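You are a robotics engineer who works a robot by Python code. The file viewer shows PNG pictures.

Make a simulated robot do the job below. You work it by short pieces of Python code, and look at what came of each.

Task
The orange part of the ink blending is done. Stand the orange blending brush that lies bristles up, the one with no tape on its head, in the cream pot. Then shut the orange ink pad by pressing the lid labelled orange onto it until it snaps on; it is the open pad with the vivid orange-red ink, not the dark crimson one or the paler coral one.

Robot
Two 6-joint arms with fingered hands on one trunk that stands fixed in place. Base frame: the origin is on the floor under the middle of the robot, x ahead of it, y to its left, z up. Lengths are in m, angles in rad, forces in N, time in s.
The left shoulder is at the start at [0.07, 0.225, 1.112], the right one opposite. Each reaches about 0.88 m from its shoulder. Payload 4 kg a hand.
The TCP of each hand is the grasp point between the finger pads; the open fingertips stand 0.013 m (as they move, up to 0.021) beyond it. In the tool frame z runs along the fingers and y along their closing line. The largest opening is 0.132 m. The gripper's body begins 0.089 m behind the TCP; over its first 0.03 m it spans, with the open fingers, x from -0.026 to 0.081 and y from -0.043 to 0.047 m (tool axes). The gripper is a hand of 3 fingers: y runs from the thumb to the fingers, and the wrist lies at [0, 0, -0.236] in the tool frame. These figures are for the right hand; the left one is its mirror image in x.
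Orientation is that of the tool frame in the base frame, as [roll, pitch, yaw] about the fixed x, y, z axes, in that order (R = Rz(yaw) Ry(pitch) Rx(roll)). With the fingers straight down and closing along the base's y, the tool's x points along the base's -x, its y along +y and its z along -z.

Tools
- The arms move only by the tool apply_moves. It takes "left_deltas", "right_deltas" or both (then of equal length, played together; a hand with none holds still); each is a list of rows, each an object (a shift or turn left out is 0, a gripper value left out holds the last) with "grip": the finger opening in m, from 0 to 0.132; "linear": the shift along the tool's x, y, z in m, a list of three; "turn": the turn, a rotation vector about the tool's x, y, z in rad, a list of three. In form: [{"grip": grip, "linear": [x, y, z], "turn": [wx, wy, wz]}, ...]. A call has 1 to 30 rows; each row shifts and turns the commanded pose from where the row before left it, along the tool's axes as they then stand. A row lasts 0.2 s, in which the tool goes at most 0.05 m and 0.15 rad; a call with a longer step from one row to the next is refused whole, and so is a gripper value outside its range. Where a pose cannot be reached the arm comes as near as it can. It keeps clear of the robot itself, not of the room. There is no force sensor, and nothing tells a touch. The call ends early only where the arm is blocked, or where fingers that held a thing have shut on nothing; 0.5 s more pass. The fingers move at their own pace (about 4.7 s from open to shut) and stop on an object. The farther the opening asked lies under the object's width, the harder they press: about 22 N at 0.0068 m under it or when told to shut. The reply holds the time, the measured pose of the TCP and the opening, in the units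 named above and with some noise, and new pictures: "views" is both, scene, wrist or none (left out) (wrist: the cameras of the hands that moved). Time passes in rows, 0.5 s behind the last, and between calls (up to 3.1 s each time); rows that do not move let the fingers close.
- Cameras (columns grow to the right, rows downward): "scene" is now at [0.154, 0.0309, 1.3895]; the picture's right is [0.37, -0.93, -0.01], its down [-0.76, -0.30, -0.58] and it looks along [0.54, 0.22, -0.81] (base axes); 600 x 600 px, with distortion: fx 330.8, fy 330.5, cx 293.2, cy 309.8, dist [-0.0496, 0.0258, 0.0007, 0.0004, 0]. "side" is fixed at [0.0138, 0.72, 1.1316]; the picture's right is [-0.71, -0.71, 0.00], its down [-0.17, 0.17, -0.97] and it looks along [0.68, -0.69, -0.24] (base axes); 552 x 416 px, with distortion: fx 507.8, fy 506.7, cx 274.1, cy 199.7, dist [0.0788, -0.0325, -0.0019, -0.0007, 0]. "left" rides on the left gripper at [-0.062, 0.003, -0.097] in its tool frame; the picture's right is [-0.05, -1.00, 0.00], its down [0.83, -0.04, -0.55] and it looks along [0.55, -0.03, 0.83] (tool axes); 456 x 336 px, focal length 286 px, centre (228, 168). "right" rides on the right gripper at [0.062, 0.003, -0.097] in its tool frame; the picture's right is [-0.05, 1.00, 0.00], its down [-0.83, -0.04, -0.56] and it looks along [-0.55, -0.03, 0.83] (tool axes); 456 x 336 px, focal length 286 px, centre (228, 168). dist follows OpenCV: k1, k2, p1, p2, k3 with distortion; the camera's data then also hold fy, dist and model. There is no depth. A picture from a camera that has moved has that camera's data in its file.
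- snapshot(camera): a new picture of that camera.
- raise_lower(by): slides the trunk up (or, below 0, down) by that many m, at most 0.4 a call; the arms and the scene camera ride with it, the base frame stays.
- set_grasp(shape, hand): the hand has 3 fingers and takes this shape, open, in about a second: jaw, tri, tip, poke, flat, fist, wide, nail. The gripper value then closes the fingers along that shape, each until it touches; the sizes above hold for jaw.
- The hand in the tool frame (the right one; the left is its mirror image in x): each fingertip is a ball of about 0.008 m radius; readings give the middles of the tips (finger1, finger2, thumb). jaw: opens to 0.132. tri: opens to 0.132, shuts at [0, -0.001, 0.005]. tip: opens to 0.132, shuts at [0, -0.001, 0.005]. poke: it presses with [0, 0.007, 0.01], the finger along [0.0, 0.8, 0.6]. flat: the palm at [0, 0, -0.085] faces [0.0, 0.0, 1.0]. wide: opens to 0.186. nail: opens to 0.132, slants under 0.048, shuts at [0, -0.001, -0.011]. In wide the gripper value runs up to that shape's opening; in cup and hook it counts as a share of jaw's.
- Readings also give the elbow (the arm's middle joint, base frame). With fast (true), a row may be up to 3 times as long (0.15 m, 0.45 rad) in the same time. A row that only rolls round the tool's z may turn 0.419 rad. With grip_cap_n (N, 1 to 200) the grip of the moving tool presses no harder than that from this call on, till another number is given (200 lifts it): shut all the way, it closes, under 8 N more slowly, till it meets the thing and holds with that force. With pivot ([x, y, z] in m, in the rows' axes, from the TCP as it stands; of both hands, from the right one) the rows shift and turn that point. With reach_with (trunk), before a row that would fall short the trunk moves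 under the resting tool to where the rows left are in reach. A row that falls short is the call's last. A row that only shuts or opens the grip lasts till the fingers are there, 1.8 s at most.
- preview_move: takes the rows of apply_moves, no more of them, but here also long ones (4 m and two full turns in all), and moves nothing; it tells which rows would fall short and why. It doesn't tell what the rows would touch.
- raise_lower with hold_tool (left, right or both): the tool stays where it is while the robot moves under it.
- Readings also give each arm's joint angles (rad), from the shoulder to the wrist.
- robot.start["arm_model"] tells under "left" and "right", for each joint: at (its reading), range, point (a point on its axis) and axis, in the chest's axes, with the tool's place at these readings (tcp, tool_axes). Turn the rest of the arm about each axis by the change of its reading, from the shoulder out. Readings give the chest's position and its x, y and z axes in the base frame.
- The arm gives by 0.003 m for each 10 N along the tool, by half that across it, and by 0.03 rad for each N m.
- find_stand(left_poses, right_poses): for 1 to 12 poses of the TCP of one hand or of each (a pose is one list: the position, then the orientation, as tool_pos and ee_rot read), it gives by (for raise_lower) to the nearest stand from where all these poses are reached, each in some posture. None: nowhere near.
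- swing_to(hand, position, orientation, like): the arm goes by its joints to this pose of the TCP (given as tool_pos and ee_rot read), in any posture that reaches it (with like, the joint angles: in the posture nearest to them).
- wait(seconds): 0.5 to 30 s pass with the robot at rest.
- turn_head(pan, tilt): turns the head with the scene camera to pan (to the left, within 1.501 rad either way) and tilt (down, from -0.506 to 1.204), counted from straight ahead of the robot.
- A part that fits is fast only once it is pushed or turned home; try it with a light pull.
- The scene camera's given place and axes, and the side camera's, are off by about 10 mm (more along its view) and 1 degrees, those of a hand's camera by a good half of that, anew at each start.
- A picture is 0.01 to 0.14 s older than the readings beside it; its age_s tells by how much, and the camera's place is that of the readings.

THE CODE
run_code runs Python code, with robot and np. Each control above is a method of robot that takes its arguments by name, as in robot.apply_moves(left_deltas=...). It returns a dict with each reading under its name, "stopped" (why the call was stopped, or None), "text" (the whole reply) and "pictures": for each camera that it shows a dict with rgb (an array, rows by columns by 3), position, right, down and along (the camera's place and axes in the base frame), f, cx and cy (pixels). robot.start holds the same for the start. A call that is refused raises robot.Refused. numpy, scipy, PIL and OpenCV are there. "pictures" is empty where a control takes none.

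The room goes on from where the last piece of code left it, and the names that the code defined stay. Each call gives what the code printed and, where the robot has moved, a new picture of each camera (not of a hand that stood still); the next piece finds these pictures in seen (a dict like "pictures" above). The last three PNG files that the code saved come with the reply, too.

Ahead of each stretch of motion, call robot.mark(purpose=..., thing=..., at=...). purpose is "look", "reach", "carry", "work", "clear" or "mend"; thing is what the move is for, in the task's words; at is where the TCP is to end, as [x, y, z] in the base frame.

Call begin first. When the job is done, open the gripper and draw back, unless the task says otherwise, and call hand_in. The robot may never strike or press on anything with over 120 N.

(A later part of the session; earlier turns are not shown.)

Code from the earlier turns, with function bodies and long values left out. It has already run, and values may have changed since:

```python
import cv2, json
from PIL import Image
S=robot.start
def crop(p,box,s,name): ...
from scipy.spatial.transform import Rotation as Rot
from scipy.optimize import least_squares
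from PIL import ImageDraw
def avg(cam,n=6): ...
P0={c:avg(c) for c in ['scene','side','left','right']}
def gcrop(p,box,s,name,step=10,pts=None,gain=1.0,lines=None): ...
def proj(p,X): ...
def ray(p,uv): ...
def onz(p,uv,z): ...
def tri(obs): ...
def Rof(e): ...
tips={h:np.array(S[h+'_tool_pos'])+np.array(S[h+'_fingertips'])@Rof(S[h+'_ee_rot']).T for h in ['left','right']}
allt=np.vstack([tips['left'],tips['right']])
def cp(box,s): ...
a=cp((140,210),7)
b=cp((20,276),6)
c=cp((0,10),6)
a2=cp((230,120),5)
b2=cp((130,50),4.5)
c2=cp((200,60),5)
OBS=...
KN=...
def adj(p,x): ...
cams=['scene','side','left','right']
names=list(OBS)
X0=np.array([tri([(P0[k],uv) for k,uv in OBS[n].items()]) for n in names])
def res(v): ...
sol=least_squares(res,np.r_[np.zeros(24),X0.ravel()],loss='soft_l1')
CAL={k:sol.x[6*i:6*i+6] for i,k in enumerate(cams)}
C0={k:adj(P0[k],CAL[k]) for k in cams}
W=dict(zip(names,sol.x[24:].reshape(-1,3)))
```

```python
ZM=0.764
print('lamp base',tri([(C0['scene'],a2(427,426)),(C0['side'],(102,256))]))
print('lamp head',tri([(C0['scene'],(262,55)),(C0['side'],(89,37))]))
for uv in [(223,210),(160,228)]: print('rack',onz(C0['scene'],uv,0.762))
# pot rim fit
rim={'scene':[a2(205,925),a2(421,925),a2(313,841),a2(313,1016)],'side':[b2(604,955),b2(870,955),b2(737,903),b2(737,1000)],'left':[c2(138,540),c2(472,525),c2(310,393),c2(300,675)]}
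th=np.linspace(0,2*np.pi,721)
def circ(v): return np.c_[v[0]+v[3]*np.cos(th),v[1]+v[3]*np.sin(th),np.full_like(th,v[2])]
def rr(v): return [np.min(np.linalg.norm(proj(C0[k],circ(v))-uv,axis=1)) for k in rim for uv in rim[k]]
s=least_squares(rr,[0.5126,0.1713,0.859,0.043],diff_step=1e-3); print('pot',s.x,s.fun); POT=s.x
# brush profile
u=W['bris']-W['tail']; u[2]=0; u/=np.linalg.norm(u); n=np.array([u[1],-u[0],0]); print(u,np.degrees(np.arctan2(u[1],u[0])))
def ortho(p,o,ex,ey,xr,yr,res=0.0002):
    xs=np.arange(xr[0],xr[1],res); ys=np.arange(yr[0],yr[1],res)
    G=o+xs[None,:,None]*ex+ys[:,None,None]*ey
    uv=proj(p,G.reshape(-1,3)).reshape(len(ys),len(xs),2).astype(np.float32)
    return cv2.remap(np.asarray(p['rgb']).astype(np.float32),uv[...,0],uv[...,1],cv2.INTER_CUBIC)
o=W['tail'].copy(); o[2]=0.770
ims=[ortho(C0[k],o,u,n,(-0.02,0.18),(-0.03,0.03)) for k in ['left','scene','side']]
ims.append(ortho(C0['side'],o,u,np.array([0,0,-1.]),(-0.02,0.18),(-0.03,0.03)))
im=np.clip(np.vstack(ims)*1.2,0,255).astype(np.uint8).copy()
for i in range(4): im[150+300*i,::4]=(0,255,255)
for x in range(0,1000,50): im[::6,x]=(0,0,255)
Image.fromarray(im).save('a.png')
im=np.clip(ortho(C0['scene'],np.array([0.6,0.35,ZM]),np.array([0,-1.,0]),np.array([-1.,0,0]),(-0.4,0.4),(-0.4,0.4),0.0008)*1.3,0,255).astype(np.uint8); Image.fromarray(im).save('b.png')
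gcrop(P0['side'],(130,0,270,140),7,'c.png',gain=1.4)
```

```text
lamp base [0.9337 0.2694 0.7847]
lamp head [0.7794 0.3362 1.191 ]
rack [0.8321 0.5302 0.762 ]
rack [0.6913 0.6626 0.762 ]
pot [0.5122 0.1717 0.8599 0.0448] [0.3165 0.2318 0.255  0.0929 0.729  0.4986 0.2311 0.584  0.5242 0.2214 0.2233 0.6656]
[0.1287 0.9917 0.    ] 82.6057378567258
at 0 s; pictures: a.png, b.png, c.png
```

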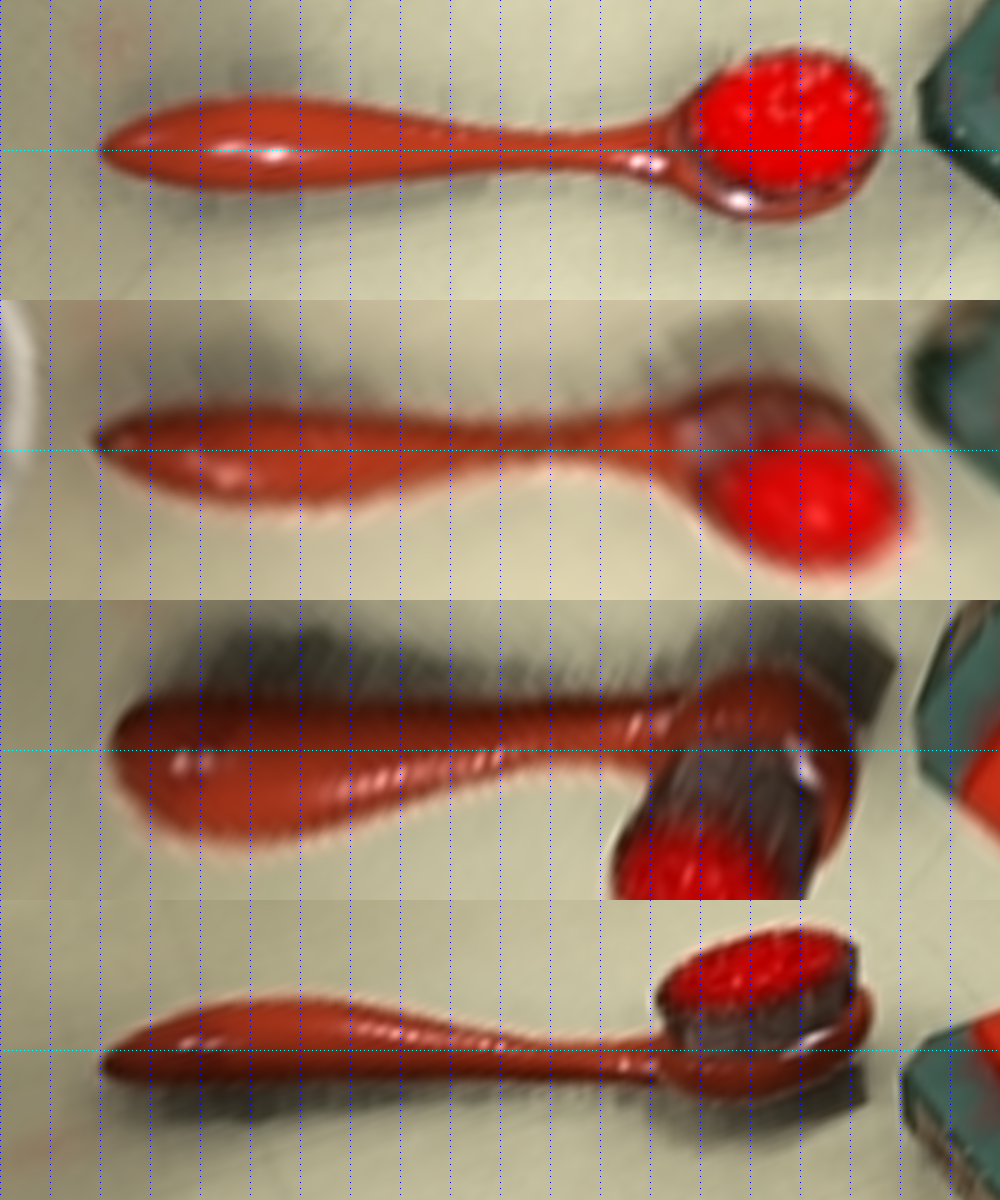

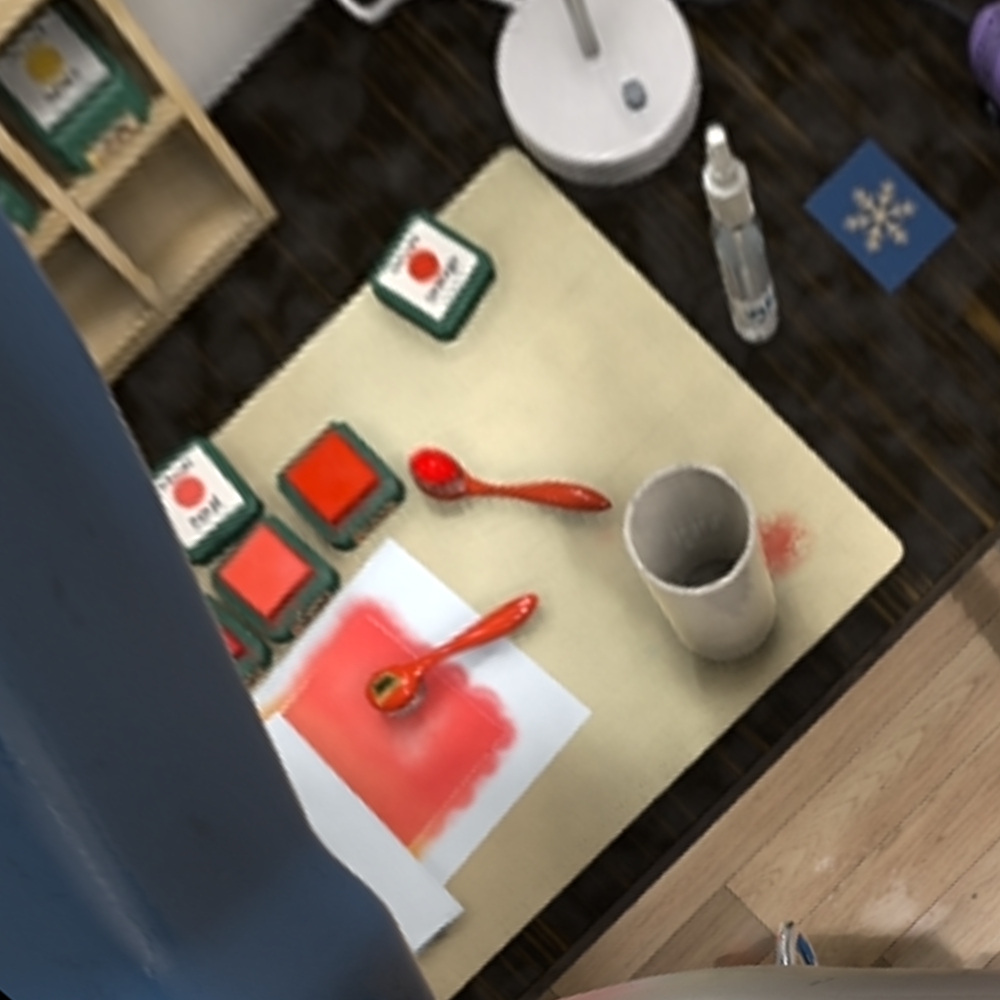

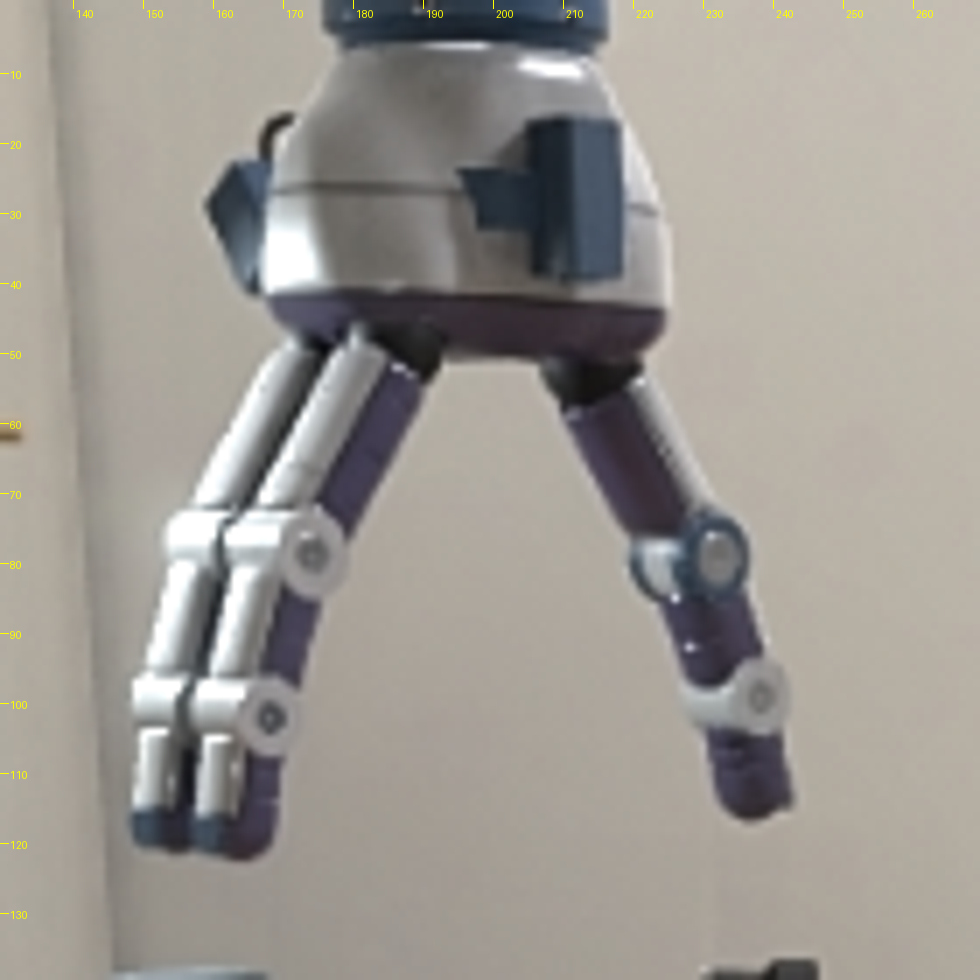

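```python
AM=S['arm_model']['left']; Q0=np.array(AM['at']); RNG=np.array(AM['range'])
def fk(q,st):
    R=np.eye(3); t=np.zeros(3); pts=[]
    for i in range(7):
        ax=np.array(AM['axis'][i]); p=np.array(AM['point'][i]); pts.append(R@p+t)
        if np.linalg.norm(ax)<0.5: continue
        Ri=Rot.from_rotvec(ax/np.linalg.norm(ax)*(q[i]-Q0[i])).as_matrix()
        t=R@(p-Ri@p)+t; R=R@Ri
    Rc=np.array(st['chest axes']).T; pc=np.array(st['chest position'])
    return Rc@(R@np.array(AM['tcp'])+t)+pc, Rc@R@np.array(AM['tool_axes']).T, np.array(pts)@Rc.T+pc
ID=[0,1,3,4,5,6]
def ik(p,R,q0,st):
    def f(x):
        q=np.zeros(7); q[ID]=x; pp,RR,_=fk(q,st)
        return np.r_[pp-p,0.2*Rot.from_matrix(RR@R.T).as_rotvec()]
    s=least_squares(f,np.clip(np.array(q0)[ID],RNG[ID,0]+1e-3,RNG[ID,1]-1e-3),bounds=(RNG[ID,0],RNG[ID,1]))
    q=np.zeros(7); q[ID]=s.x; return q,np.linalg.norm(s.fun)
print(fk(Q0,S)[0])
RD=np.diag([-1.,1,-1])
def Rz(d): return Rot.from_euler('z',d,degrees=True).as_matrix()
def Ry(d): return Rot.from_euler('y',d,degrees=True).as_matrix()
def Rx(d): return Rot.from_euler('x',d,degrees=True).as_matrix()
def Rh(yaw,up=0,side=0): return Rz(yaw)@Rx(side)@Ry(-up)@RD   # fingers lifted by 'up' toward direction yaw
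G=W['tail']+0.092*u; G[2]=0.775
q,e=ik(G,Rh(82.6),Q0,S); print('grasp',G,q,e)
for yaw in (-30,0,20,40,60,82):
  for up in (60,75):
    q1,e=ik(np.array([0.52,0.172,0.87]),Rh(yaw,up),[1,0,0,2,0,-0.3,1.6],S); print(yaw,up,q1,round(e,4),fk(q1,S)[2][[3,5]].ravel())
for dz in (0,-0.07,-0.14):
  st=dict(S); st['chest position']=np.array(S['chest position'])+[0,0,dz]
  for up in (25,30,35,40):
    R=Rh(-33,up,4); p=np.array([0.7745,0.4019,0.781]); 
    q1,e=ik(p,R,[1.6,0.3,0,0.6,0,-1,1.],st); print(dz,up,q1,round(e,4),np.linalg.norm(p-0.236*R[:,2]-fk(q1,st)[2][1]))
def pose(p,R): return list(map(float,p))+list(map(float,Rot.from_matrix(R).as_euler('xyz')))
for up in (0,15,25,30,35,40):
    r=robot.find_stand(left_poses=[pose([0.7745,0.4019,0.781],Rh(-33,up,4))]); print(up,r['text'])
```

```text
[0.6427 0.2256 1.0914]
grasp [0.6053 0.3515 0.775 ] [ 2.0107  0.2787  0.      1.2265 -0.168  -0.7766  2.8795] 7.274549340621271e-09
-30 60 [ 2.3331  0.4149  0.      2.3485 -0.6536  0.8986  1.2711] 0.0 [0.3054 0.3555 1.2944 0.3428 0.2744 0.9882]
-30 75 [ 2.1262  0.4747  0.      2.3027 -0.8111  1.2682  1.2281] 0.0 [0.3308 0.3729 1.238  0.3224 0.2862 0.9312]
0 60 [ 2.3276 -0.4014  0.      2.4318  0.0878  1.1433  1.9194] 0.0092 [0.3076 0.0994 1.2942 0.3172 0.186  0.9874]
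0 75 [ 2.0889 -0.4014  0.      2.3912  0.2583  1.5804  1.8606] 0.0068 [0.344  0.0994 1.2332 0.2927 0.1822 0.9295]
20 60 [ 2.3383 -0.4014  0.      2.3896  0.2251  1.0148  2.0288] 0.0537 [0.3057 0.0994 1.2968 0.3314 0.1821 0.9898]
20 75 [ 2.0545 -0.4014  0.      2.3357  0.4251  1.5328  1.9278] 0.0565 [0.348  0.0994 1.2237 0.3026 0.1769 0.9177]
40 60 [ 2.4028 -0.4014  0.      2.2877  0.4179  0.6815  2.0779] 0.0937 [0.2933 0.0994 1.3115 0.3695 0.1722 1.0104]
40 75 [ 2.0348 -0.4014  0.      2.248   0.616   1.4219  1.9555] 0.1043 [0.3501 0.0994 1.2183 0.3248 0.1681 0.9078]
60 60 [ 2.3736 -0.4014  0.      1.8459  2.2655  0.4808  0.5686] 0.1156 [0.299  0.0994 1.3049 0.4881 0.1219 1.049 ]
60 75 [ 2.0945 -0.4014  0.      2.0384  1.0132  1.0367  1.7693] 0.1457 [0.3433 0.0994 1.2347 0.3991 0.1449 0.924 ]
82 60 [ 2.4623 -0.4014  0.      1.7254 -0.1647 -0.7585  3.002 ] 0.1508 [0.281  0.0994 1.3243 0.5176 0.107  1.1105]
82 75 [ 1.3621 -0.4014  0.      0.322   1.997   2.0071  0.6153] 0.0958 [ 0.3555  0.0994  1.0214  0.6204 -0.0219  0.8917]
0 25 [ 1.4718  0.3358  0.      0.1868  0.3989 -0.9533  0.4809] 0.0118 0.6598745119336695
0 30 [ 1.4562  0.3586  0.      0.1868  0.5133 -0.934   0.3944] 0.006 0.6514491769088762
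0 35 [ 1.4371  0.3812  0.      0.1868  0.638  -0.9194  0.2985] 0.0011 0.6444900761833332
0 40 [ 1.5314  0.4084  0.      0.4069  0.7911 -0.8151  0.0967] 0.0 0.6390988130854819
-0.07 25 [ 1.5888  0.3426  0.      0.1869  0.3349 -1.0778  0.5279] 0.0055 0.6510321988253539
-0.07 30 [ 1.6468  0.3698  0.      0.3224  0.4265 -0.9902  0.4254] 0.0 0.6414568532946886
-0.07 35 [ 1.7421  0.4019  0.      0.5361  0.5372 -0.8555  0.2744] 0.0 0.6331693293185219
-0.07 40 [ 1.7789  0.4314  0.      0.6434  0.6771 -0.7869  0.1189] 0.0 0.6262849458001848
-0.14 25 [ 1.7042  0.3438  0.      0.1868  0.2789 -1.183   0.5703] 0.0045 0.6496548901648103
-0.14 30 [ 1.8088  0.3742  0.      0.4067  0.3448 -1.0457  0.4732] 0.0 0.639020937984191
-0.14 35 [ 1.8947  0.4081  0.      0.5965  0.433  -0.9135  0.3534] 0.0 0.6294754489895017
-0.14 40 [ 1.9375  0.4405  0.      0.709   0.5491 -0.8308  0.2204] 0.0 0.6211427966133143
0 by: None
15 by: None
25 by: None
30 by: None
35 by: None
40 by: None
at 0 s; pictures: scene, side
```

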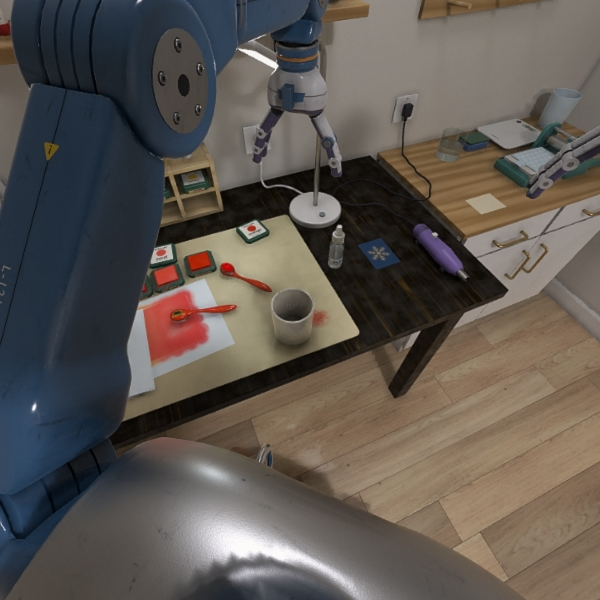

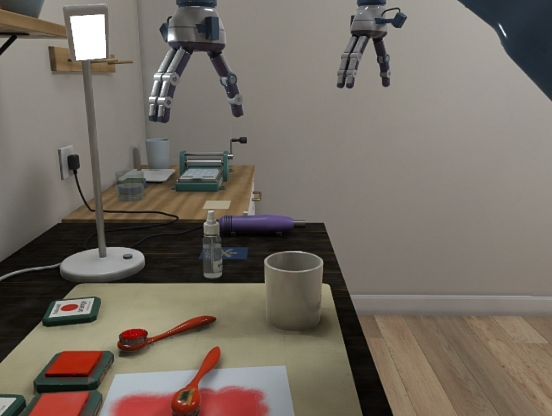

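```python
def delta(p0,R0,p1,R1,g=None):
    d={'linear':[float(x) for x in R0.T@(np.array(p1)-p0)],'turn':[float(x) for x in Rot.from_matrix(R0.T@R1).as_rotvec()]}
    if g is not None: d['grip']=float(g)
    return d
pS=np.array(S['left_tool_pos']); RS=Rof(S['left_ee_rot'])
print(robot.find_stand(left_poses=[pose(pS,RS)])['text'], robot.find_stand(left_poses=[pose(G,Rh(82.6))])['text'])
print(robot.preview_move(left_deltas=[delta(pS,RS,G,Rh(82.6))]))
L=np.array([0.7745,0.4019,0.781])
for yaw,up,sd in [(-33,0,0),(-33,15,3),(-33,25,4),(-33,30,4),(-33,35,4),(-33,45,4),(57,25,-4),(57,35,-4),(12,20,0),(12,30,0),(12,45,0)]:
    r=robot.preview_move(left_deltas=[delta(pS,RS,L,Rh(yaw,up,sd))]); print(yaw,up,sd,r['text'],robot.find_stand(left_poses=[pose(L,Rh(yaw,up,sd))])['text'])
```

```text
by: 0.1 by: -0.1
{'stopped': None, 'text': 'every row is in reach\nleft fingertips at the last pose, as now bent (base frame): [[0.535, 0.374, 0.769], [0.531, 0.35, 0.769], [0.681, 0.343, 0.771]]', 'every row is in reach': '', 'left fingertips at the last pose, as now bent (base frame)': [[0.535, 0.374, 0.769], [0.531, 0.35, 0.769], [0.681, 0.343, 0.771]], 'pictures': {}}
-33 0 0 left hand would fall short: row 1 (row 1: the arm is stretched; short by 0.223 m and 0.367 rad; no clear posture reaches the last pose from here; with reach_with the robot looks for a place from which the rows are in reach)
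left fingertips at the last pose, as now bent (base frame): [[0.826, 0.459, 0.777], [0.806, 0.472, 0.777], [0.735, 0.34, 0.777]] by: None
-33 15 3 left hand would fall short: row 1 (row 1: the arm is stretched; short by 0.099 m and 0.175 rad; no clear posture reaches the last pose from here; it does with the tool turned by [0.087, -0.506, 0.07] rad about the base axes; with reach_with the robot looks for a place from which the rows are in reach)
left fingertips at the last pose, as now bent (base frame): [[0.827, 0.458, 0.784], [0.807, 0.471, 0.778], [0.736, 0.34, 0.773]] by: None
-33 25 4 left hand would fall short: row 1 (row 1: the arm is stretched; short by 0.037 m and 0.07 rad; no clear posture reaches the last pose from here; it does with the tool turned by [0.384, -0.279, 0.227] rad about the base axes; with reach_with the robot looks for a place from which the rows are in reach)
left fingertips at the last pose, as now bent (base frame): [[0.827, 0.458, 0.788], [0.809, 0.471, 0.777], [0.736, 0.34, 0.772]] by: None
-33 30 4 left hand would fall short: row 1 (row 1: the arm is stretched; short by 0.018 m and 0.035 rad; the last pose is in reach with the trunk moved by -0.05 m; with reach_with the robot looks for a place from which the rows are in reach)
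left fingertips at the last pose, as now bent (base frame): [[0.826, 0.458, 0.789], [0.81, 0.47, 0.777], [0.737, 0.34, 0.773]] by: None
-33 35 4 left hand would fall short: row 1 (row 1: the arm is stretched; short by 0.004 m and 0.017 rad; the last pose is in reach with the trunk moved by -0.05 m; with reach_with the robot looks for a place from which the rows are in reach)
left fingertips at the last pose, as now bent (base frame): [[0.826, 0.458, 0.79], [0.81, 0.47, 0.776], [0.737, 0.339, 0.773]] by: None
-33 45 4 every row is in reach
left fingertips at the last pose, as now bent (base frame): [[0.825, 0.458, 0.792], [0.812, 0.469, 0.775], [0.737, 0.339, 0.773]] by: None
57 25 -4 left hand would fall short: row 1 (row 1: the arm is stretched; short by 0.027 m and 0.087 rad; no clear posture reaches the last pose from here; it does with the tool turned by [-0.244, -0.401, -0.227] rad about the base axes; with reach_with the robot looks for a place from which the rows are in reach)
left fingertips at the last pose, as now bent (base frame): [[0.721, 0.454, 0.776], [0.709, 0.436, 0.766], [0.839, 0.364, 0.784]] by: None
57 35 -4 every row is in reach
left fingertips at the last pose, as now bent (base frame): [[0.72, 0.454, 0.779], [0.711, 0.437, 0.765], [0.84, 0.364, 0.784]] by: None
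12 20 0 left hand would fall short: row 1 (row 1: the arm is stretched; short by 0.03 m and 0.035 rad; no clear posture reaches the last pose from here; it does with the tool turned by [0.105, -0.506, 0.0] rad about the base axes; with reach_with the robot looks for a place from which the rows are in reach)
left fingertips at the last pose, as now bent (base frame): [[0.773, 0.478, 0.781], [0.751, 0.474, 0.772], [0.792, 0.33, 0.778]] by: None
12 30 0 every row is in reach
left fingertips at the last pose, as now bent (base frame): [[0.773, 0.478, 0.783], [0.752, 0.474, 0.771], [0.793, 0.33, 0.778]] by: -0.1
12 45 0 left hand would fall short: row 1 (row 1: the arm can't take that pose from this posture; short by 0.017 m and 0.035 rad; another posture of the arm reaches the last pose; with reach_with the robot looks for a place from which the rows are in reach)
left fingertips at the last pose, as now bent (base frame): [[0.772, 0.478, 0.786], [0.755, 0.475, 0.769], [0.794, 0.33, 0.779]] by: -0.1
at 0 s; pictures: scene, side
```

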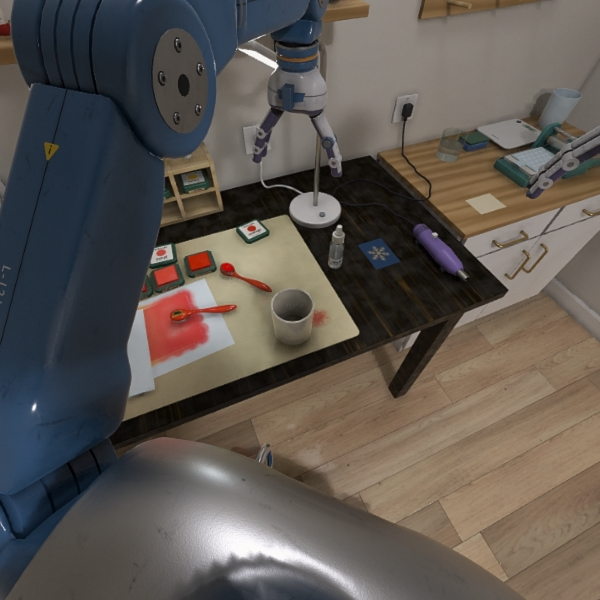

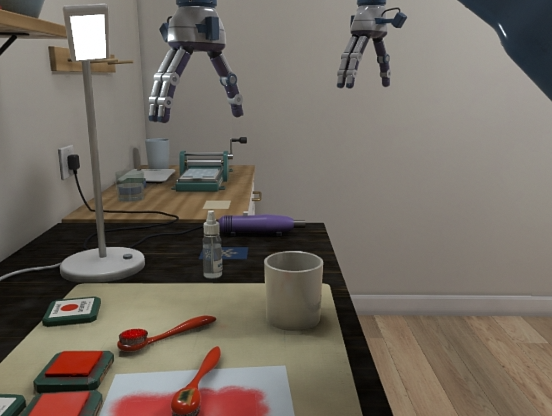

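```python
KEY='left fingertips at the last pose, as now bent (base frame)'
def cmd_pose(st):
    def tp(l): 
        t=np.array(robot.preview_move(left_deltas=[{'linear':l}])[KEY]); return t.mean(0)
    A=[(tp(list(1.5*e)),tp(list(-1.5*e))) for e in np.eye(3)]
    R=np.array([(x-y)/3 for x,y in A]).T; U,_,Vt=np.linalg.svd(R); R=U@Vt
    c=np.mean([(x+y)/2 for x,y in A],0)
    return c-R@np.array(st['left_fingertips']).mean(0),R
pc,Rc=cmd_pose(S); print(pc,Rot.from_matrix(Rc).as_euler('xyz'),pS)
def sm(t): t=np.clip(t,0,1); return t*t*(3-2*t)
def slerp(R0,R1,t): return R0@Rot.from_rotvec(t*Rot.from_matrix(R0.T@R1).as_rotvec()).as_matrix()
def rows_of(path,p0=None,R0=None):
    p,R=(pc,Rc) if p0 is None else (p0,R0); rows=[]
    for e in path:
        rows.append(delta(p,R,e[0],e[1],e[2] if len(e)>2 else None)); p,R=np.array(e[0]),e[1]
    return rows
def chk(path):
    rows=rows_of(path)
    print('n',len(rows),'max step',max(np.linalg.norm(r['linear']) for r in rows),max(np.linalg.norm(r['turn']) for r in rows))
    print(robot.preview_move(left_deltas=rows)['text'])
ST=S
def show(r):
    print('stopped',r['stopped'],'t',r['time'])
    for k in ['left_tool_pos','left_ee_rot','left_gripper_width','left_fingertips','left_joint angles','left_elbow','chest position','chest axes']: print(k,r.get(k))
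def go(path,**kw):
    global pc,Rc,ST
    r=robot.apply_moves(left_deltas=rows_of(path),**kw); ST=r
    pc,Rc=np.array(path[-1][0]),path[-1][1]
    show(r); print('aim',pc,'err',np.array(r['left_tool_pos'])-pc,Rot.from_matrix(Rof(r['left_ee_rot'])@Rc.T).as_rotvec())
    if r['stopped']: print(r['text']); pc,Rc=cmd_pose(r)
    return r
RG=Rh(82.6); PRE=np.array([G[0],G[1],0.825])
path=[]
N=20
for i in range(1,N+1):
    t=i/N; p=pc.copy(); p[:2]+=(PRE-pc)[:2]*sm(t/0.9); p[2]+=(PRE-pc)[2]*sm(t)
    path.append((p,slerp(Rc,RG,sm(t/0.9)),0.022))
chk(path)
```

```text
[0.6618 0.2248 1.079 ] [ 3.1414  0.0122 -3.1414] [0.663  0.2236 1.0798]
n 20 max step 0.022206993763963408 0.11963222204993541
every row is in reach
left fingertips at the last pose, as now bent (base frame): [[0.533, 0.373, 0.82], [0.53, 0.349, 0.82], [0.679, 0.342, 0.821]]
at 0 s; pictures: scene, side
```

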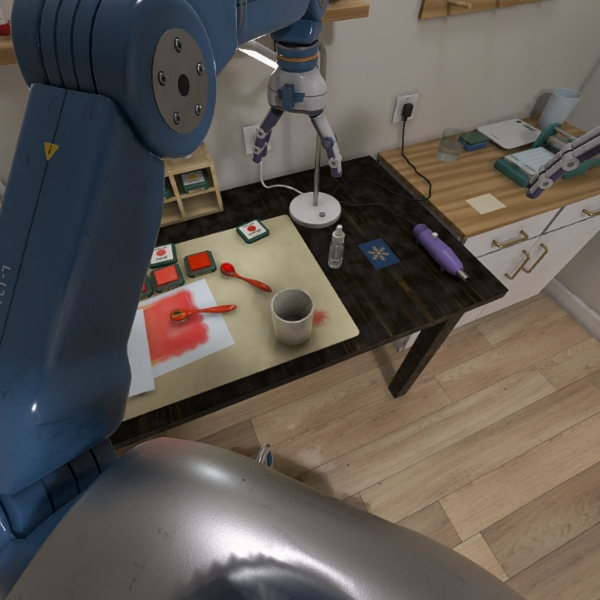

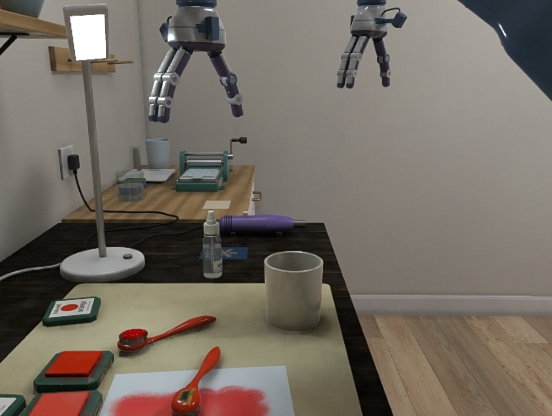

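```python
lines=[]
for uv in [(69,16),(104,14),(107,58),(76,60)]:
    d=ray(C0['side'],uv); X=C0['side']['position']+np.outer(np.arange(0.65,1.05,0.05),d); lines.append(proj(C0['scene'],X)); print(uv); print(np.c_[X,lines[-1]])
gcrop(P0['scene'],(190,0,350,110),7,'a.png',gain=1.3,lines=lines,pts=np.vstack(lines))
gcrop(P0['side'],(0,0,160,110),7,'b.png',gain=1.3)
```

```text
(69, 16)
[[  0.6085   0.4392   1.1938 158.8015  84.6537]
 [  0.6536   0.4183   1.1986 184.9119  72.7114]
 [  0.6988   0.3975   1.2035 209.5392  61.5185]
 [  0.744    0.3766   1.2083 232.7901  51.0105]
 [  0.7892   0.3557   1.2131 254.7634  41.123 ]
 [  0.8344   0.3349   1.2179 275.5525  31.7931]
 [  0.8796   0.314    1.2228 295.2465  22.9611]
 [  0.9247   0.2931   1.2276 313.9303  14.5705]]
(104, 14)
[[  0.5918   0.4065   1.1977 169.1876  89.0055]
 [  0.6357   0.3832   1.2028 196.874   76.7896]
 [  0.6796   0.3598   1.208  223.0749  65.3153]
 [  0.7235   0.3364   1.2131 247.8847  54.5204]
 [  0.7674   0.313    1.2182 271.3943  44.3408]
 [  0.8113   0.2896   1.2233 293.6927  34.7118]
 [  0.8552   0.2662   1.2285 314.8677  25.5704]
 [  0.8991   0.2429   1.2336 335.0059  16.8564]]
(107, 58)
[[  0.595    0.4059   1.1504 179.1331 120.0522]
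 [  0.6392   0.3825   1.1519 205.1633 110.0713]
 [  0.6833   0.3591   1.1534 229.6455 100.7705]
 [  0.7275   0.3356   1.1549 252.6905  92.0919]
 [  0.7716   0.3122   1.1564 274.4016  83.9785]
 [  0.8158   0.2888   1.1579 294.8767  76.3755]
 [  0.8599   0.2653   1.1593 314.2083  69.231 ]
 [  0.9041   0.2419   1.1608 332.4844  62.4968]]
(76, 60)
[[  0.61     0.4358   1.1475 169.7741 115.062 ]
 [  0.6553   0.4147   1.1487 194.5466 105.1852]
 [  0.7006   0.3935   1.15   217.7881  95.9949]
 [  0.7459   0.3724   1.1512 239.6181  87.4306]
 [  0.7912   0.3513   1.1525 260.1456  79.434 ]
 [  0.8365   0.3301   1.1537 279.4714  71.9501]
 [  0.8818   0.309    1.155  297.6892  64.9277]
 [  0.9271   0.2879   1.1563 314.8862  58.3197]]
at 0 s; pictures: a.png, b.png
```

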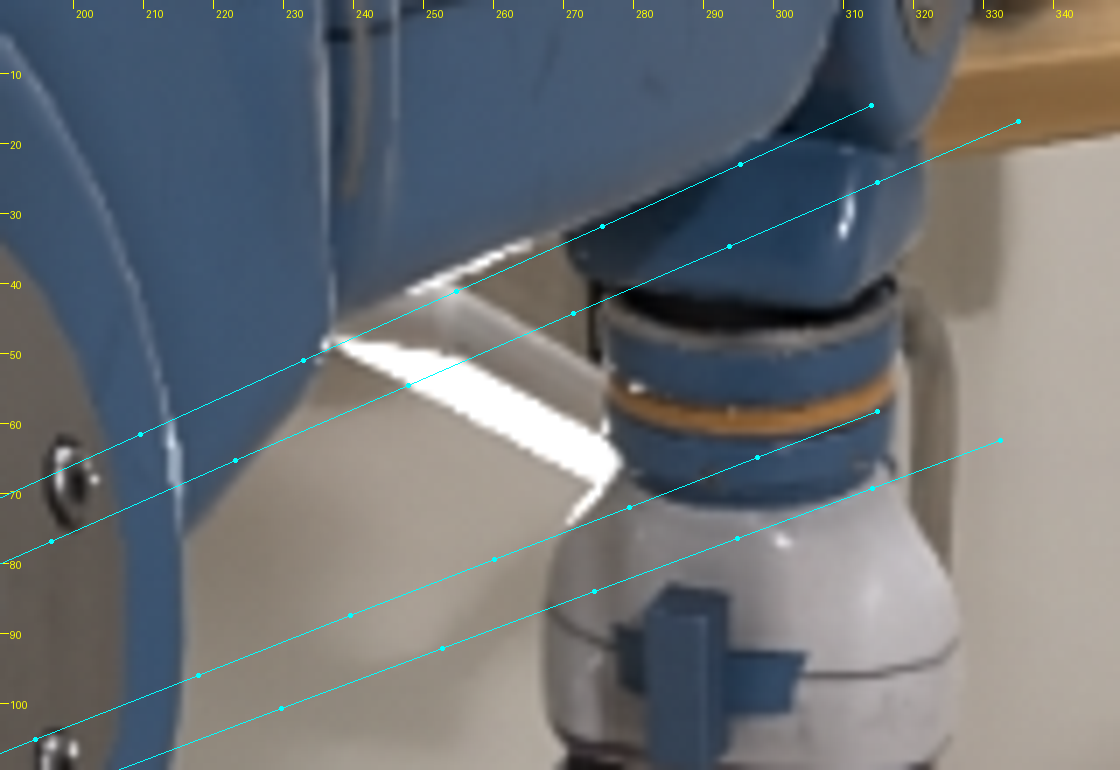

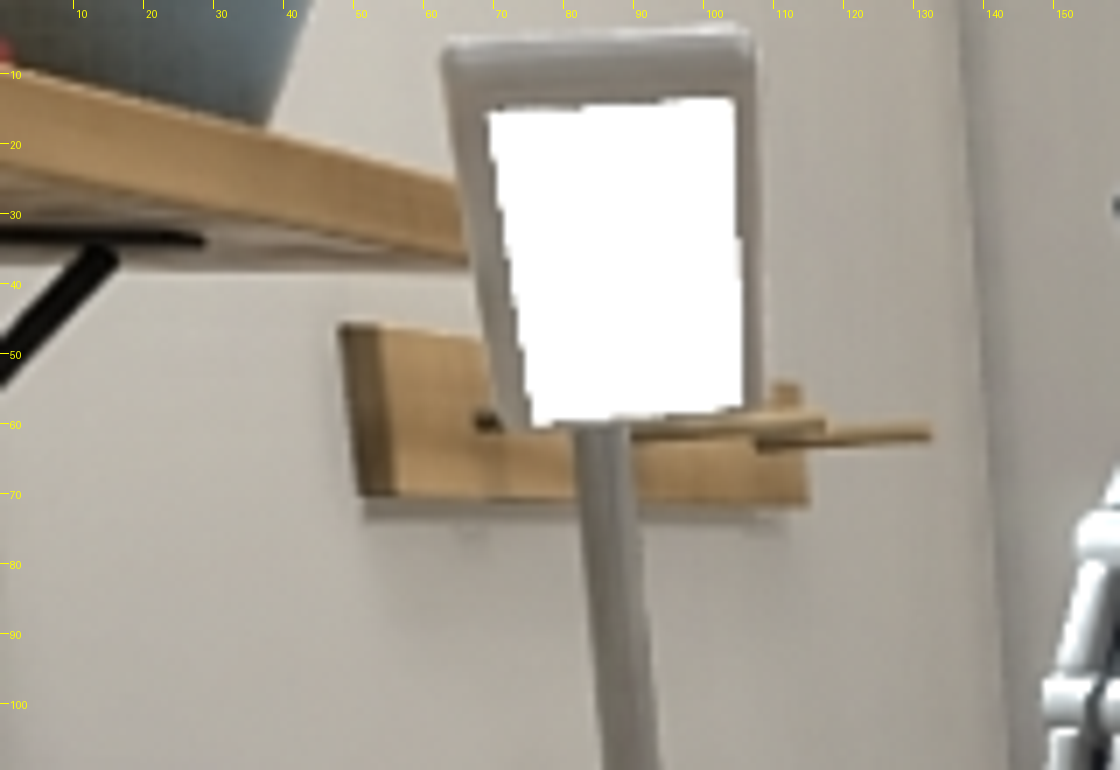

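```python
robot.mark(purpose='reach',thing='orange blending brush that lies bristles up',at=[float(G[0]),float(G[1]),0.77])
r=robot.set_grasp(shape='nail',hand='left'); show(r)
r=go(path)
P1={c:avg(c) for c in ['scene','side','left']}; S1=r
C1={k:adj(P1[k],CAL[k]) for k in P1}
def tipsof(r): return np.array(r['left_tool_pos'])+np.array(r['left_fingertips'])@Rof(r['left_ee_rot']).T
print(tipsof(r))
Gn=W['tail']+0.092*u; Gn[2]=0.768
pts=np.array([W[k] for k in ['tail','bris','tail2','P1','P2','matC','spray','snow']]+[Gn])
gcrop(P1['left'],(0,0,456,336),3,'a.png',step=20,pts=proj(C1['left'],np.vstack([pts,tipsof(r)])),gain=1.2)
gcrop(P1['side'],(90,200,250,370),7,'b.png',pts=proj(C1['side'],np.vstack([pts,tipsof(r)])),gain=1.4)
```

```text
stopped None t 0.9
left_tool_pos [0.6633, 0.2239, 1.0804]
left_ee_rot [3.141, 0.005, -3.141]
left_gripper_width 0.132
left_fingertips [[-0.0115, 0.0748, 0.0052], [0.0123, 0.0741, 0.0046], [0.0002, -0.0752, 0.0035]]
left_joint angles [2.363, 0.0, 0.0, 0.86, 0.0, -1.478, 1.571]
left_elbow [0.3185, 0.2248, 1.3198]
chest position [0.0212, -0.0012, 1.1113]
chest axes [[0.9998, 0.0, -0.019], [0.0, 1.0, 0.0], [0.019, 0.0, 0.9998]]
stopped None t 6.1
left_tool_pos [0.6064, 0.3524, 0.8256]
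left_ee_rot [-3.14, -0.004, -1.703]
left_gripper_width 0.0215
left_fingertips [[-0.0114, 0.0192, -0.0111], [0.0125, 0.0185, -0.0106], [0.0003, -0.0205, -0.0117]]
left_joint angles [2.206, 0.316, 0.0, 1.382, -0.248, -0.796, 2.923]
left_elbow [0.3336, 0.3249, 1.2702]
chest position [0.0215, -0.0012, 1.1113]
chest axes [[0.9998, 0.0, -0.0192], [0.0, 1.0, 0.0], [0.0192, 0.0, 0.9998]]
aim [0.6053 0.3515 0.825 ] err [0.0011 0.0009 0.0006] [-0.0042 -0.0011 -0.003 ]
[[0.5889 0.3663 0.8366]
 [0.5864 0.3425 0.8362]
 [0.6267 0.3494 0.8373]]
at 6 s; pictures: scene, left, side, a.png, b.png
```

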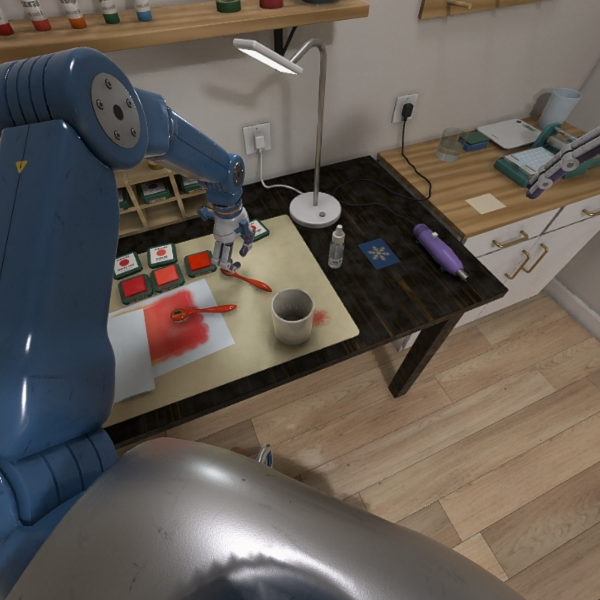

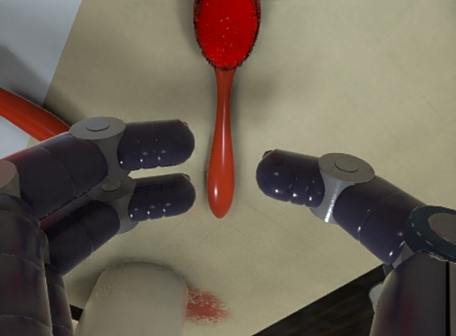

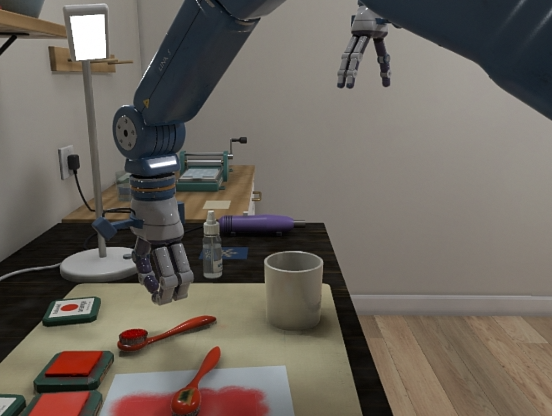

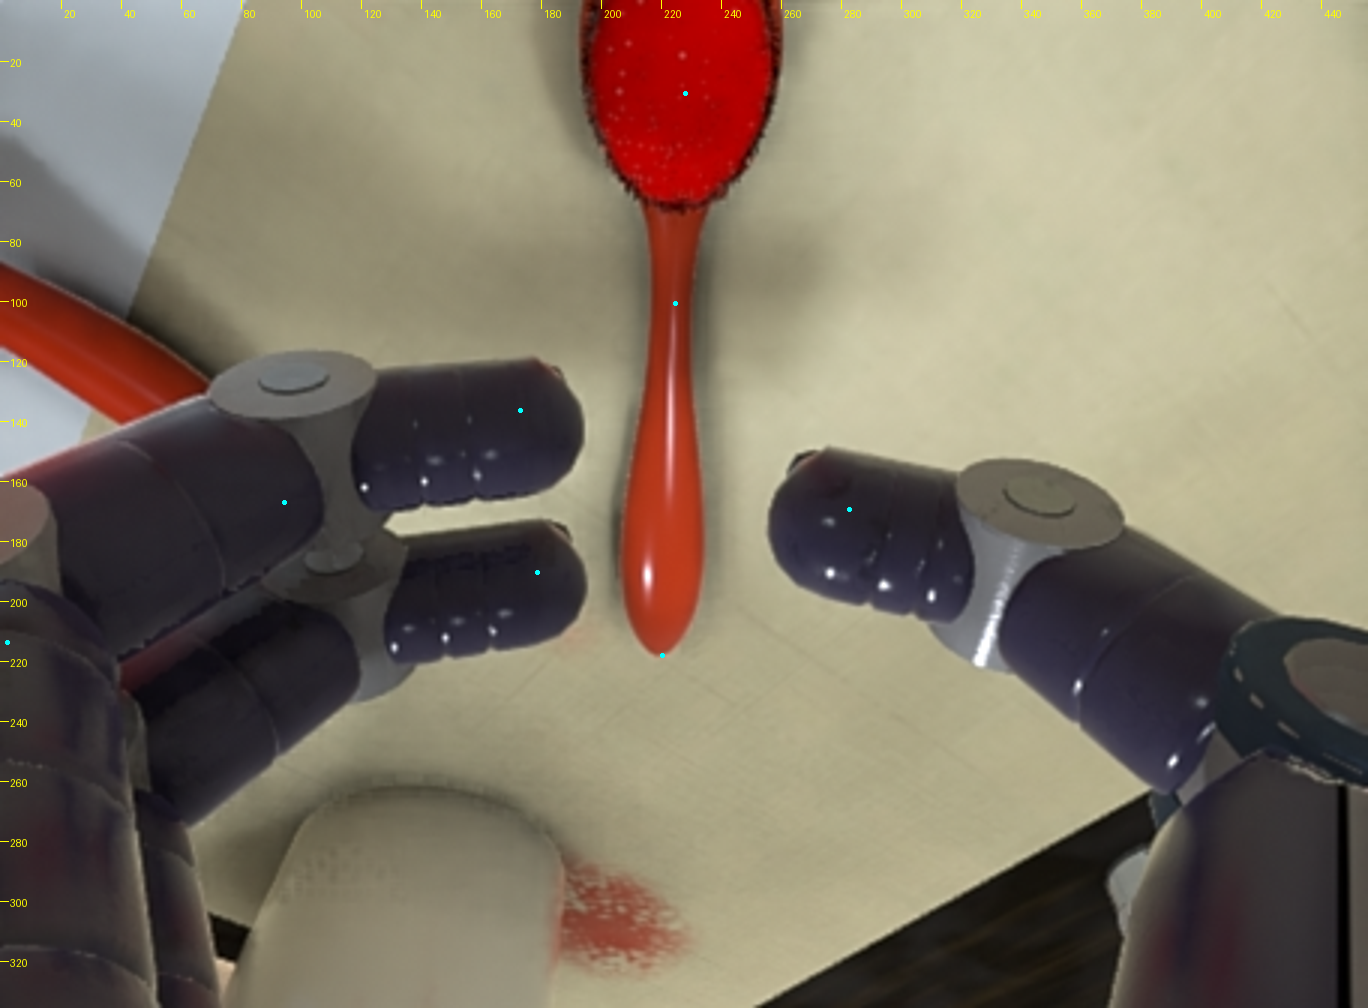

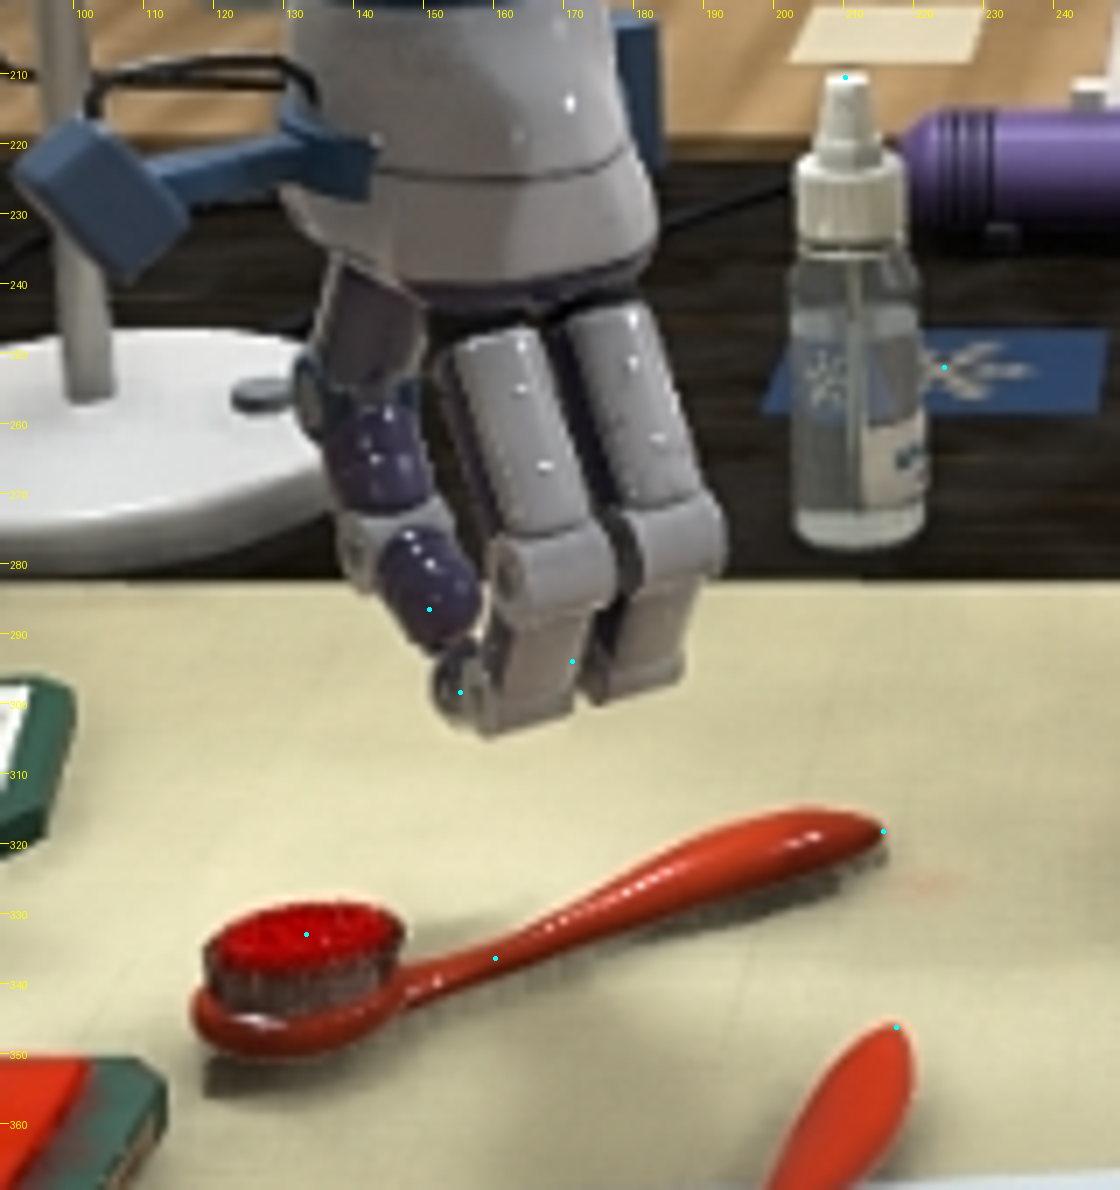

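```python
l3=cp((0,0),3); b3=cp((90,200),7)
VIEWS={k:(P0[k],k) for k in cams}; VIEWS['left1']=(P1['left'],'left')
OBS['tail']['left1']=l3(661,657)
t1=tipsof(S1)
KN+= [('left1',t1[0],l3(516,428)),('left1',t1[1],l3(526,584)),('left1',t1[2],l3(840,522)),('side',t1[0],b3(468,688)),('side',t1[2],b3(440,606))]
LINES=[('left1','P1','P2',l3(239,0)),('left1','P1','P2',l3(128,316))]
def bundle():
    global CAL,C0,W,names
    names=list(OBS)
    X0=np.array([tri([(adj(VIEWS[k][0],CAL[VIEWS[k][1]]),uv) for k,uv in OBS[n].items()]) for n in names])
    def res(v):
        C={k:adj(p,v[6*cams.index(c):6*cams.index(c)+6]) for k,(p,c) in VIEWS.items()}; X=v[24:].reshape(-1,3); r=[]
        for n,x in zip(names,X):
            for k,uv in OBS[n].items(): r+=list((proj(C[k],x)[0]-uv)/(1.5 if n in('tabC','pot') or k=='right' or k[:4]=='left' and k!='left' else 0.5))
        for k,x,uv in KN: r+=list((proj(C[k],x)[0]-uv)/(2.0 if k[:4]=='left' else 1.0))
        for i,k in enumerate(cams):
            s=1 if i<2 else 0.55
            r+=list(v[6*i:6*i+3]/(np.array([0.006,0.006,0.015])*s))+list(v[6*i+3:6*i+6]/(0.011*s))
        D=dict(zip(names,X))
        for g in (['padA','padB','padC','padD'],['lidA','lidB','lidC','lidD','dot'],['P1','P2','matC'],['stA','stC','stD','snow']):
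            z=np.array([D[n][2] for n in g]); r+=list((z-z.mean())/0.0005)
        r.append((D['P1'][2]-D['snow'][2]-0.002)/0.002)
        for k,n1,n2,uv in LINES:
            q=proj(C[k],np.array([D[n1],D[n2]])); d=q[1]-q[0]; d/=np.linalg.norm(d); e=np.array(uv)-q[0]; r.append((d[0]*e[1]-d[1]*e[0])/1.0)
        return np.array(r)
    sol=least_squares(res,np.r_[np.concatenate([CAL[k] for k in cams]),X0.ravel()],loss='soft_l1')
    print(sol.cost,len(sol.fun)); print(sol.x[:24].reshape(4,6))
    CAL={k:sol.x[6*i:6*i+6] for i,k in enumerate(cams)}; C0={k:adj(P0[k],CAL[k]) for k in cams}
    W=dict(zip(names,sol.x[24:].reshape(-1,3)))
    for n in names: print(n,W[n])
bundle()
C1={k:adj(P1[k],CAL[k]) for k in P1}
for uv in [(676,210),(671,303),(670,370),(663,560)]:
    x=onz(C1['left'],l3(*uv),0.769); print(x,(x-W['tail'])@u,(x-W['tail'])@np.array([u[1],-u[0],0]))
gcrop(P1['scene'],(100,200,290,340),6,'a.png',gain=1.2)
```

```text
19.730199190178695 195
[[ 0.0064  0.0035 -0.0237 -0.0016  0.0037 -0.006 ]
 [ 0.0019 -0.0019  0.0096  0.0067  0.0026  0.0019]
 [ 0.0026  0.0008  0.0011 -0.0057 -0.0025  0.0063]
 [ 0.0018  0.0016 -0.0023 -0.0028  0.0047 -0.0012]]
padA [0.6068 0.5114 0.781 ]
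padB [0.6437 0.4734 0.7807]
padC [0.6056 0.4376 0.7807]
padD [0.5697 0.475  0.7808]
P1 [0.5703 0.4412 0.7635]
P2 [0.4297 0.2778 0.7635]
tail [0.5934 0.2609 0.7665]
bris [0.6102 0.3912 0.7859]
tail2 [0.5184 0.318  0.7719]
tape [0.4396 0.4279 0.789 ]
lidA [0.7653 0.4432 0.7747]
lidB [0.8151 0.4115 0.7747]
lidC [0.7837 0.3631 0.7748]
lidD [0.7332 0.3952 0.7746]
dot [0.7768 0.4069 0.7748]
spray [0.7446 0.1476 0.8898]
stA [0.8387 0.1089 0.7614]
stC [ 0.8216 -0.0142  0.7615]
stD [0.7674 0.0378 0.7616]
snow [0.8306 0.0458 0.7614]
matC [0.5586 0.0278 0.7633]
pot [0.5127 0.1715 0.858 ]
tabC [ 0.8215 -0.2904  0.7599]
[0.6078 0.3703 0.769 ] 0.11027505312717199 0.00014801141189989405
[0.6052 0.3534 0.769 ] 0.09318954324491592 -0.00017950529994837974
[0.6037 0.3398 0.769 ] 0.07949252754346106 6.750321352601526e-05
[0.5976 0.293  0.769 ] 0.03234692468440847 -2.7452526386173372e-05
at 6 s; pictures: a.png
```

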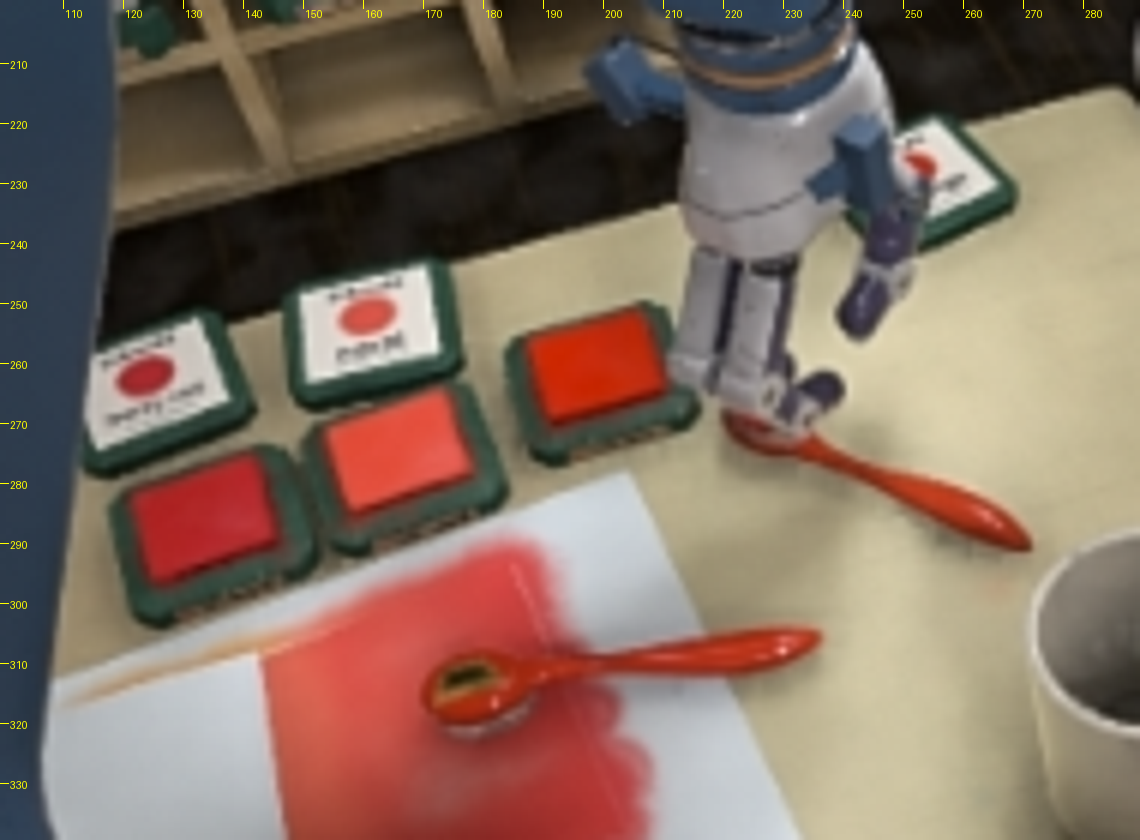

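```python
ZM=0.7634
GB=np.array([0.6037,0.3498,0.7610])
def line(p1,R1,N,g=None,p0=None,R0=None):
    p0=pc if p0 is None else p0; R0=Rc if R0 is None else R0
    return [(p0+(np.array(p1)-p0)*sm(i/N),slerp(R0,R1,sm(i/N)),g) for i in range(1,N+1)]
robot.mark(purpose='reach',thing='orange blending brush that lies bristles up',at=GB.tolist())
r=go(line(GB,RG,8))
def look(cs=('scene','side','left'),n=5):
    P={c:avg(c,n) for c in cs}; return P,{k:adj(P[k],CAL[k]) for k in P}
P2,C2=look(); S2=r; print(tipsof(r))
gcrop(P2['left'],(100,60,356,260),5,'a.png',step=20,pts=proj(C2['left'],tipsof(r)),gain=1.4)
gcrop(P2['side'],(110,280,230,370),9,'b.png',pts=proj(C2['side'],tipsof(r)),gain=1.5)
```

```text
stopped None t 8.0
left_tool_pos [0.6034, 0.351, 0.7615]
left_ee_rot [-3.141, -0.004, -1.703]
left_gripper_width 0.0215
left_fingertips [[-0.0114, 0.0192, -0.0111], [0.0125, 0.0185, -0.0106], [0.0003, -0.0205, -0.0117]]
left_joint angles [2.059, 0.304, 0.0, 1.335, -0.204, -0.698, 2.896]
left_elbow [0.355, 0.3228, 1.2312]
chest position [0.0216, -0.0011, 1.1113]
chest axes [[0.9998, 0.0, -0.0193], [0.0, 1.0, -0.0001], [0.0193, 0.0001, 0.9998]]
aim [0.6037 0.3498 0.761 ] err [-0.0003  0.0012  0.0005] [-0.004  -0.0001 -0.003 ]
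[[0.5859 0.3649 0.7725]
 [0.5834 0.3411 0.7721]
 [0.6237 0.348  0.7732]]
at 8 s; pictures: scene, left, side, a.png, b.png
```

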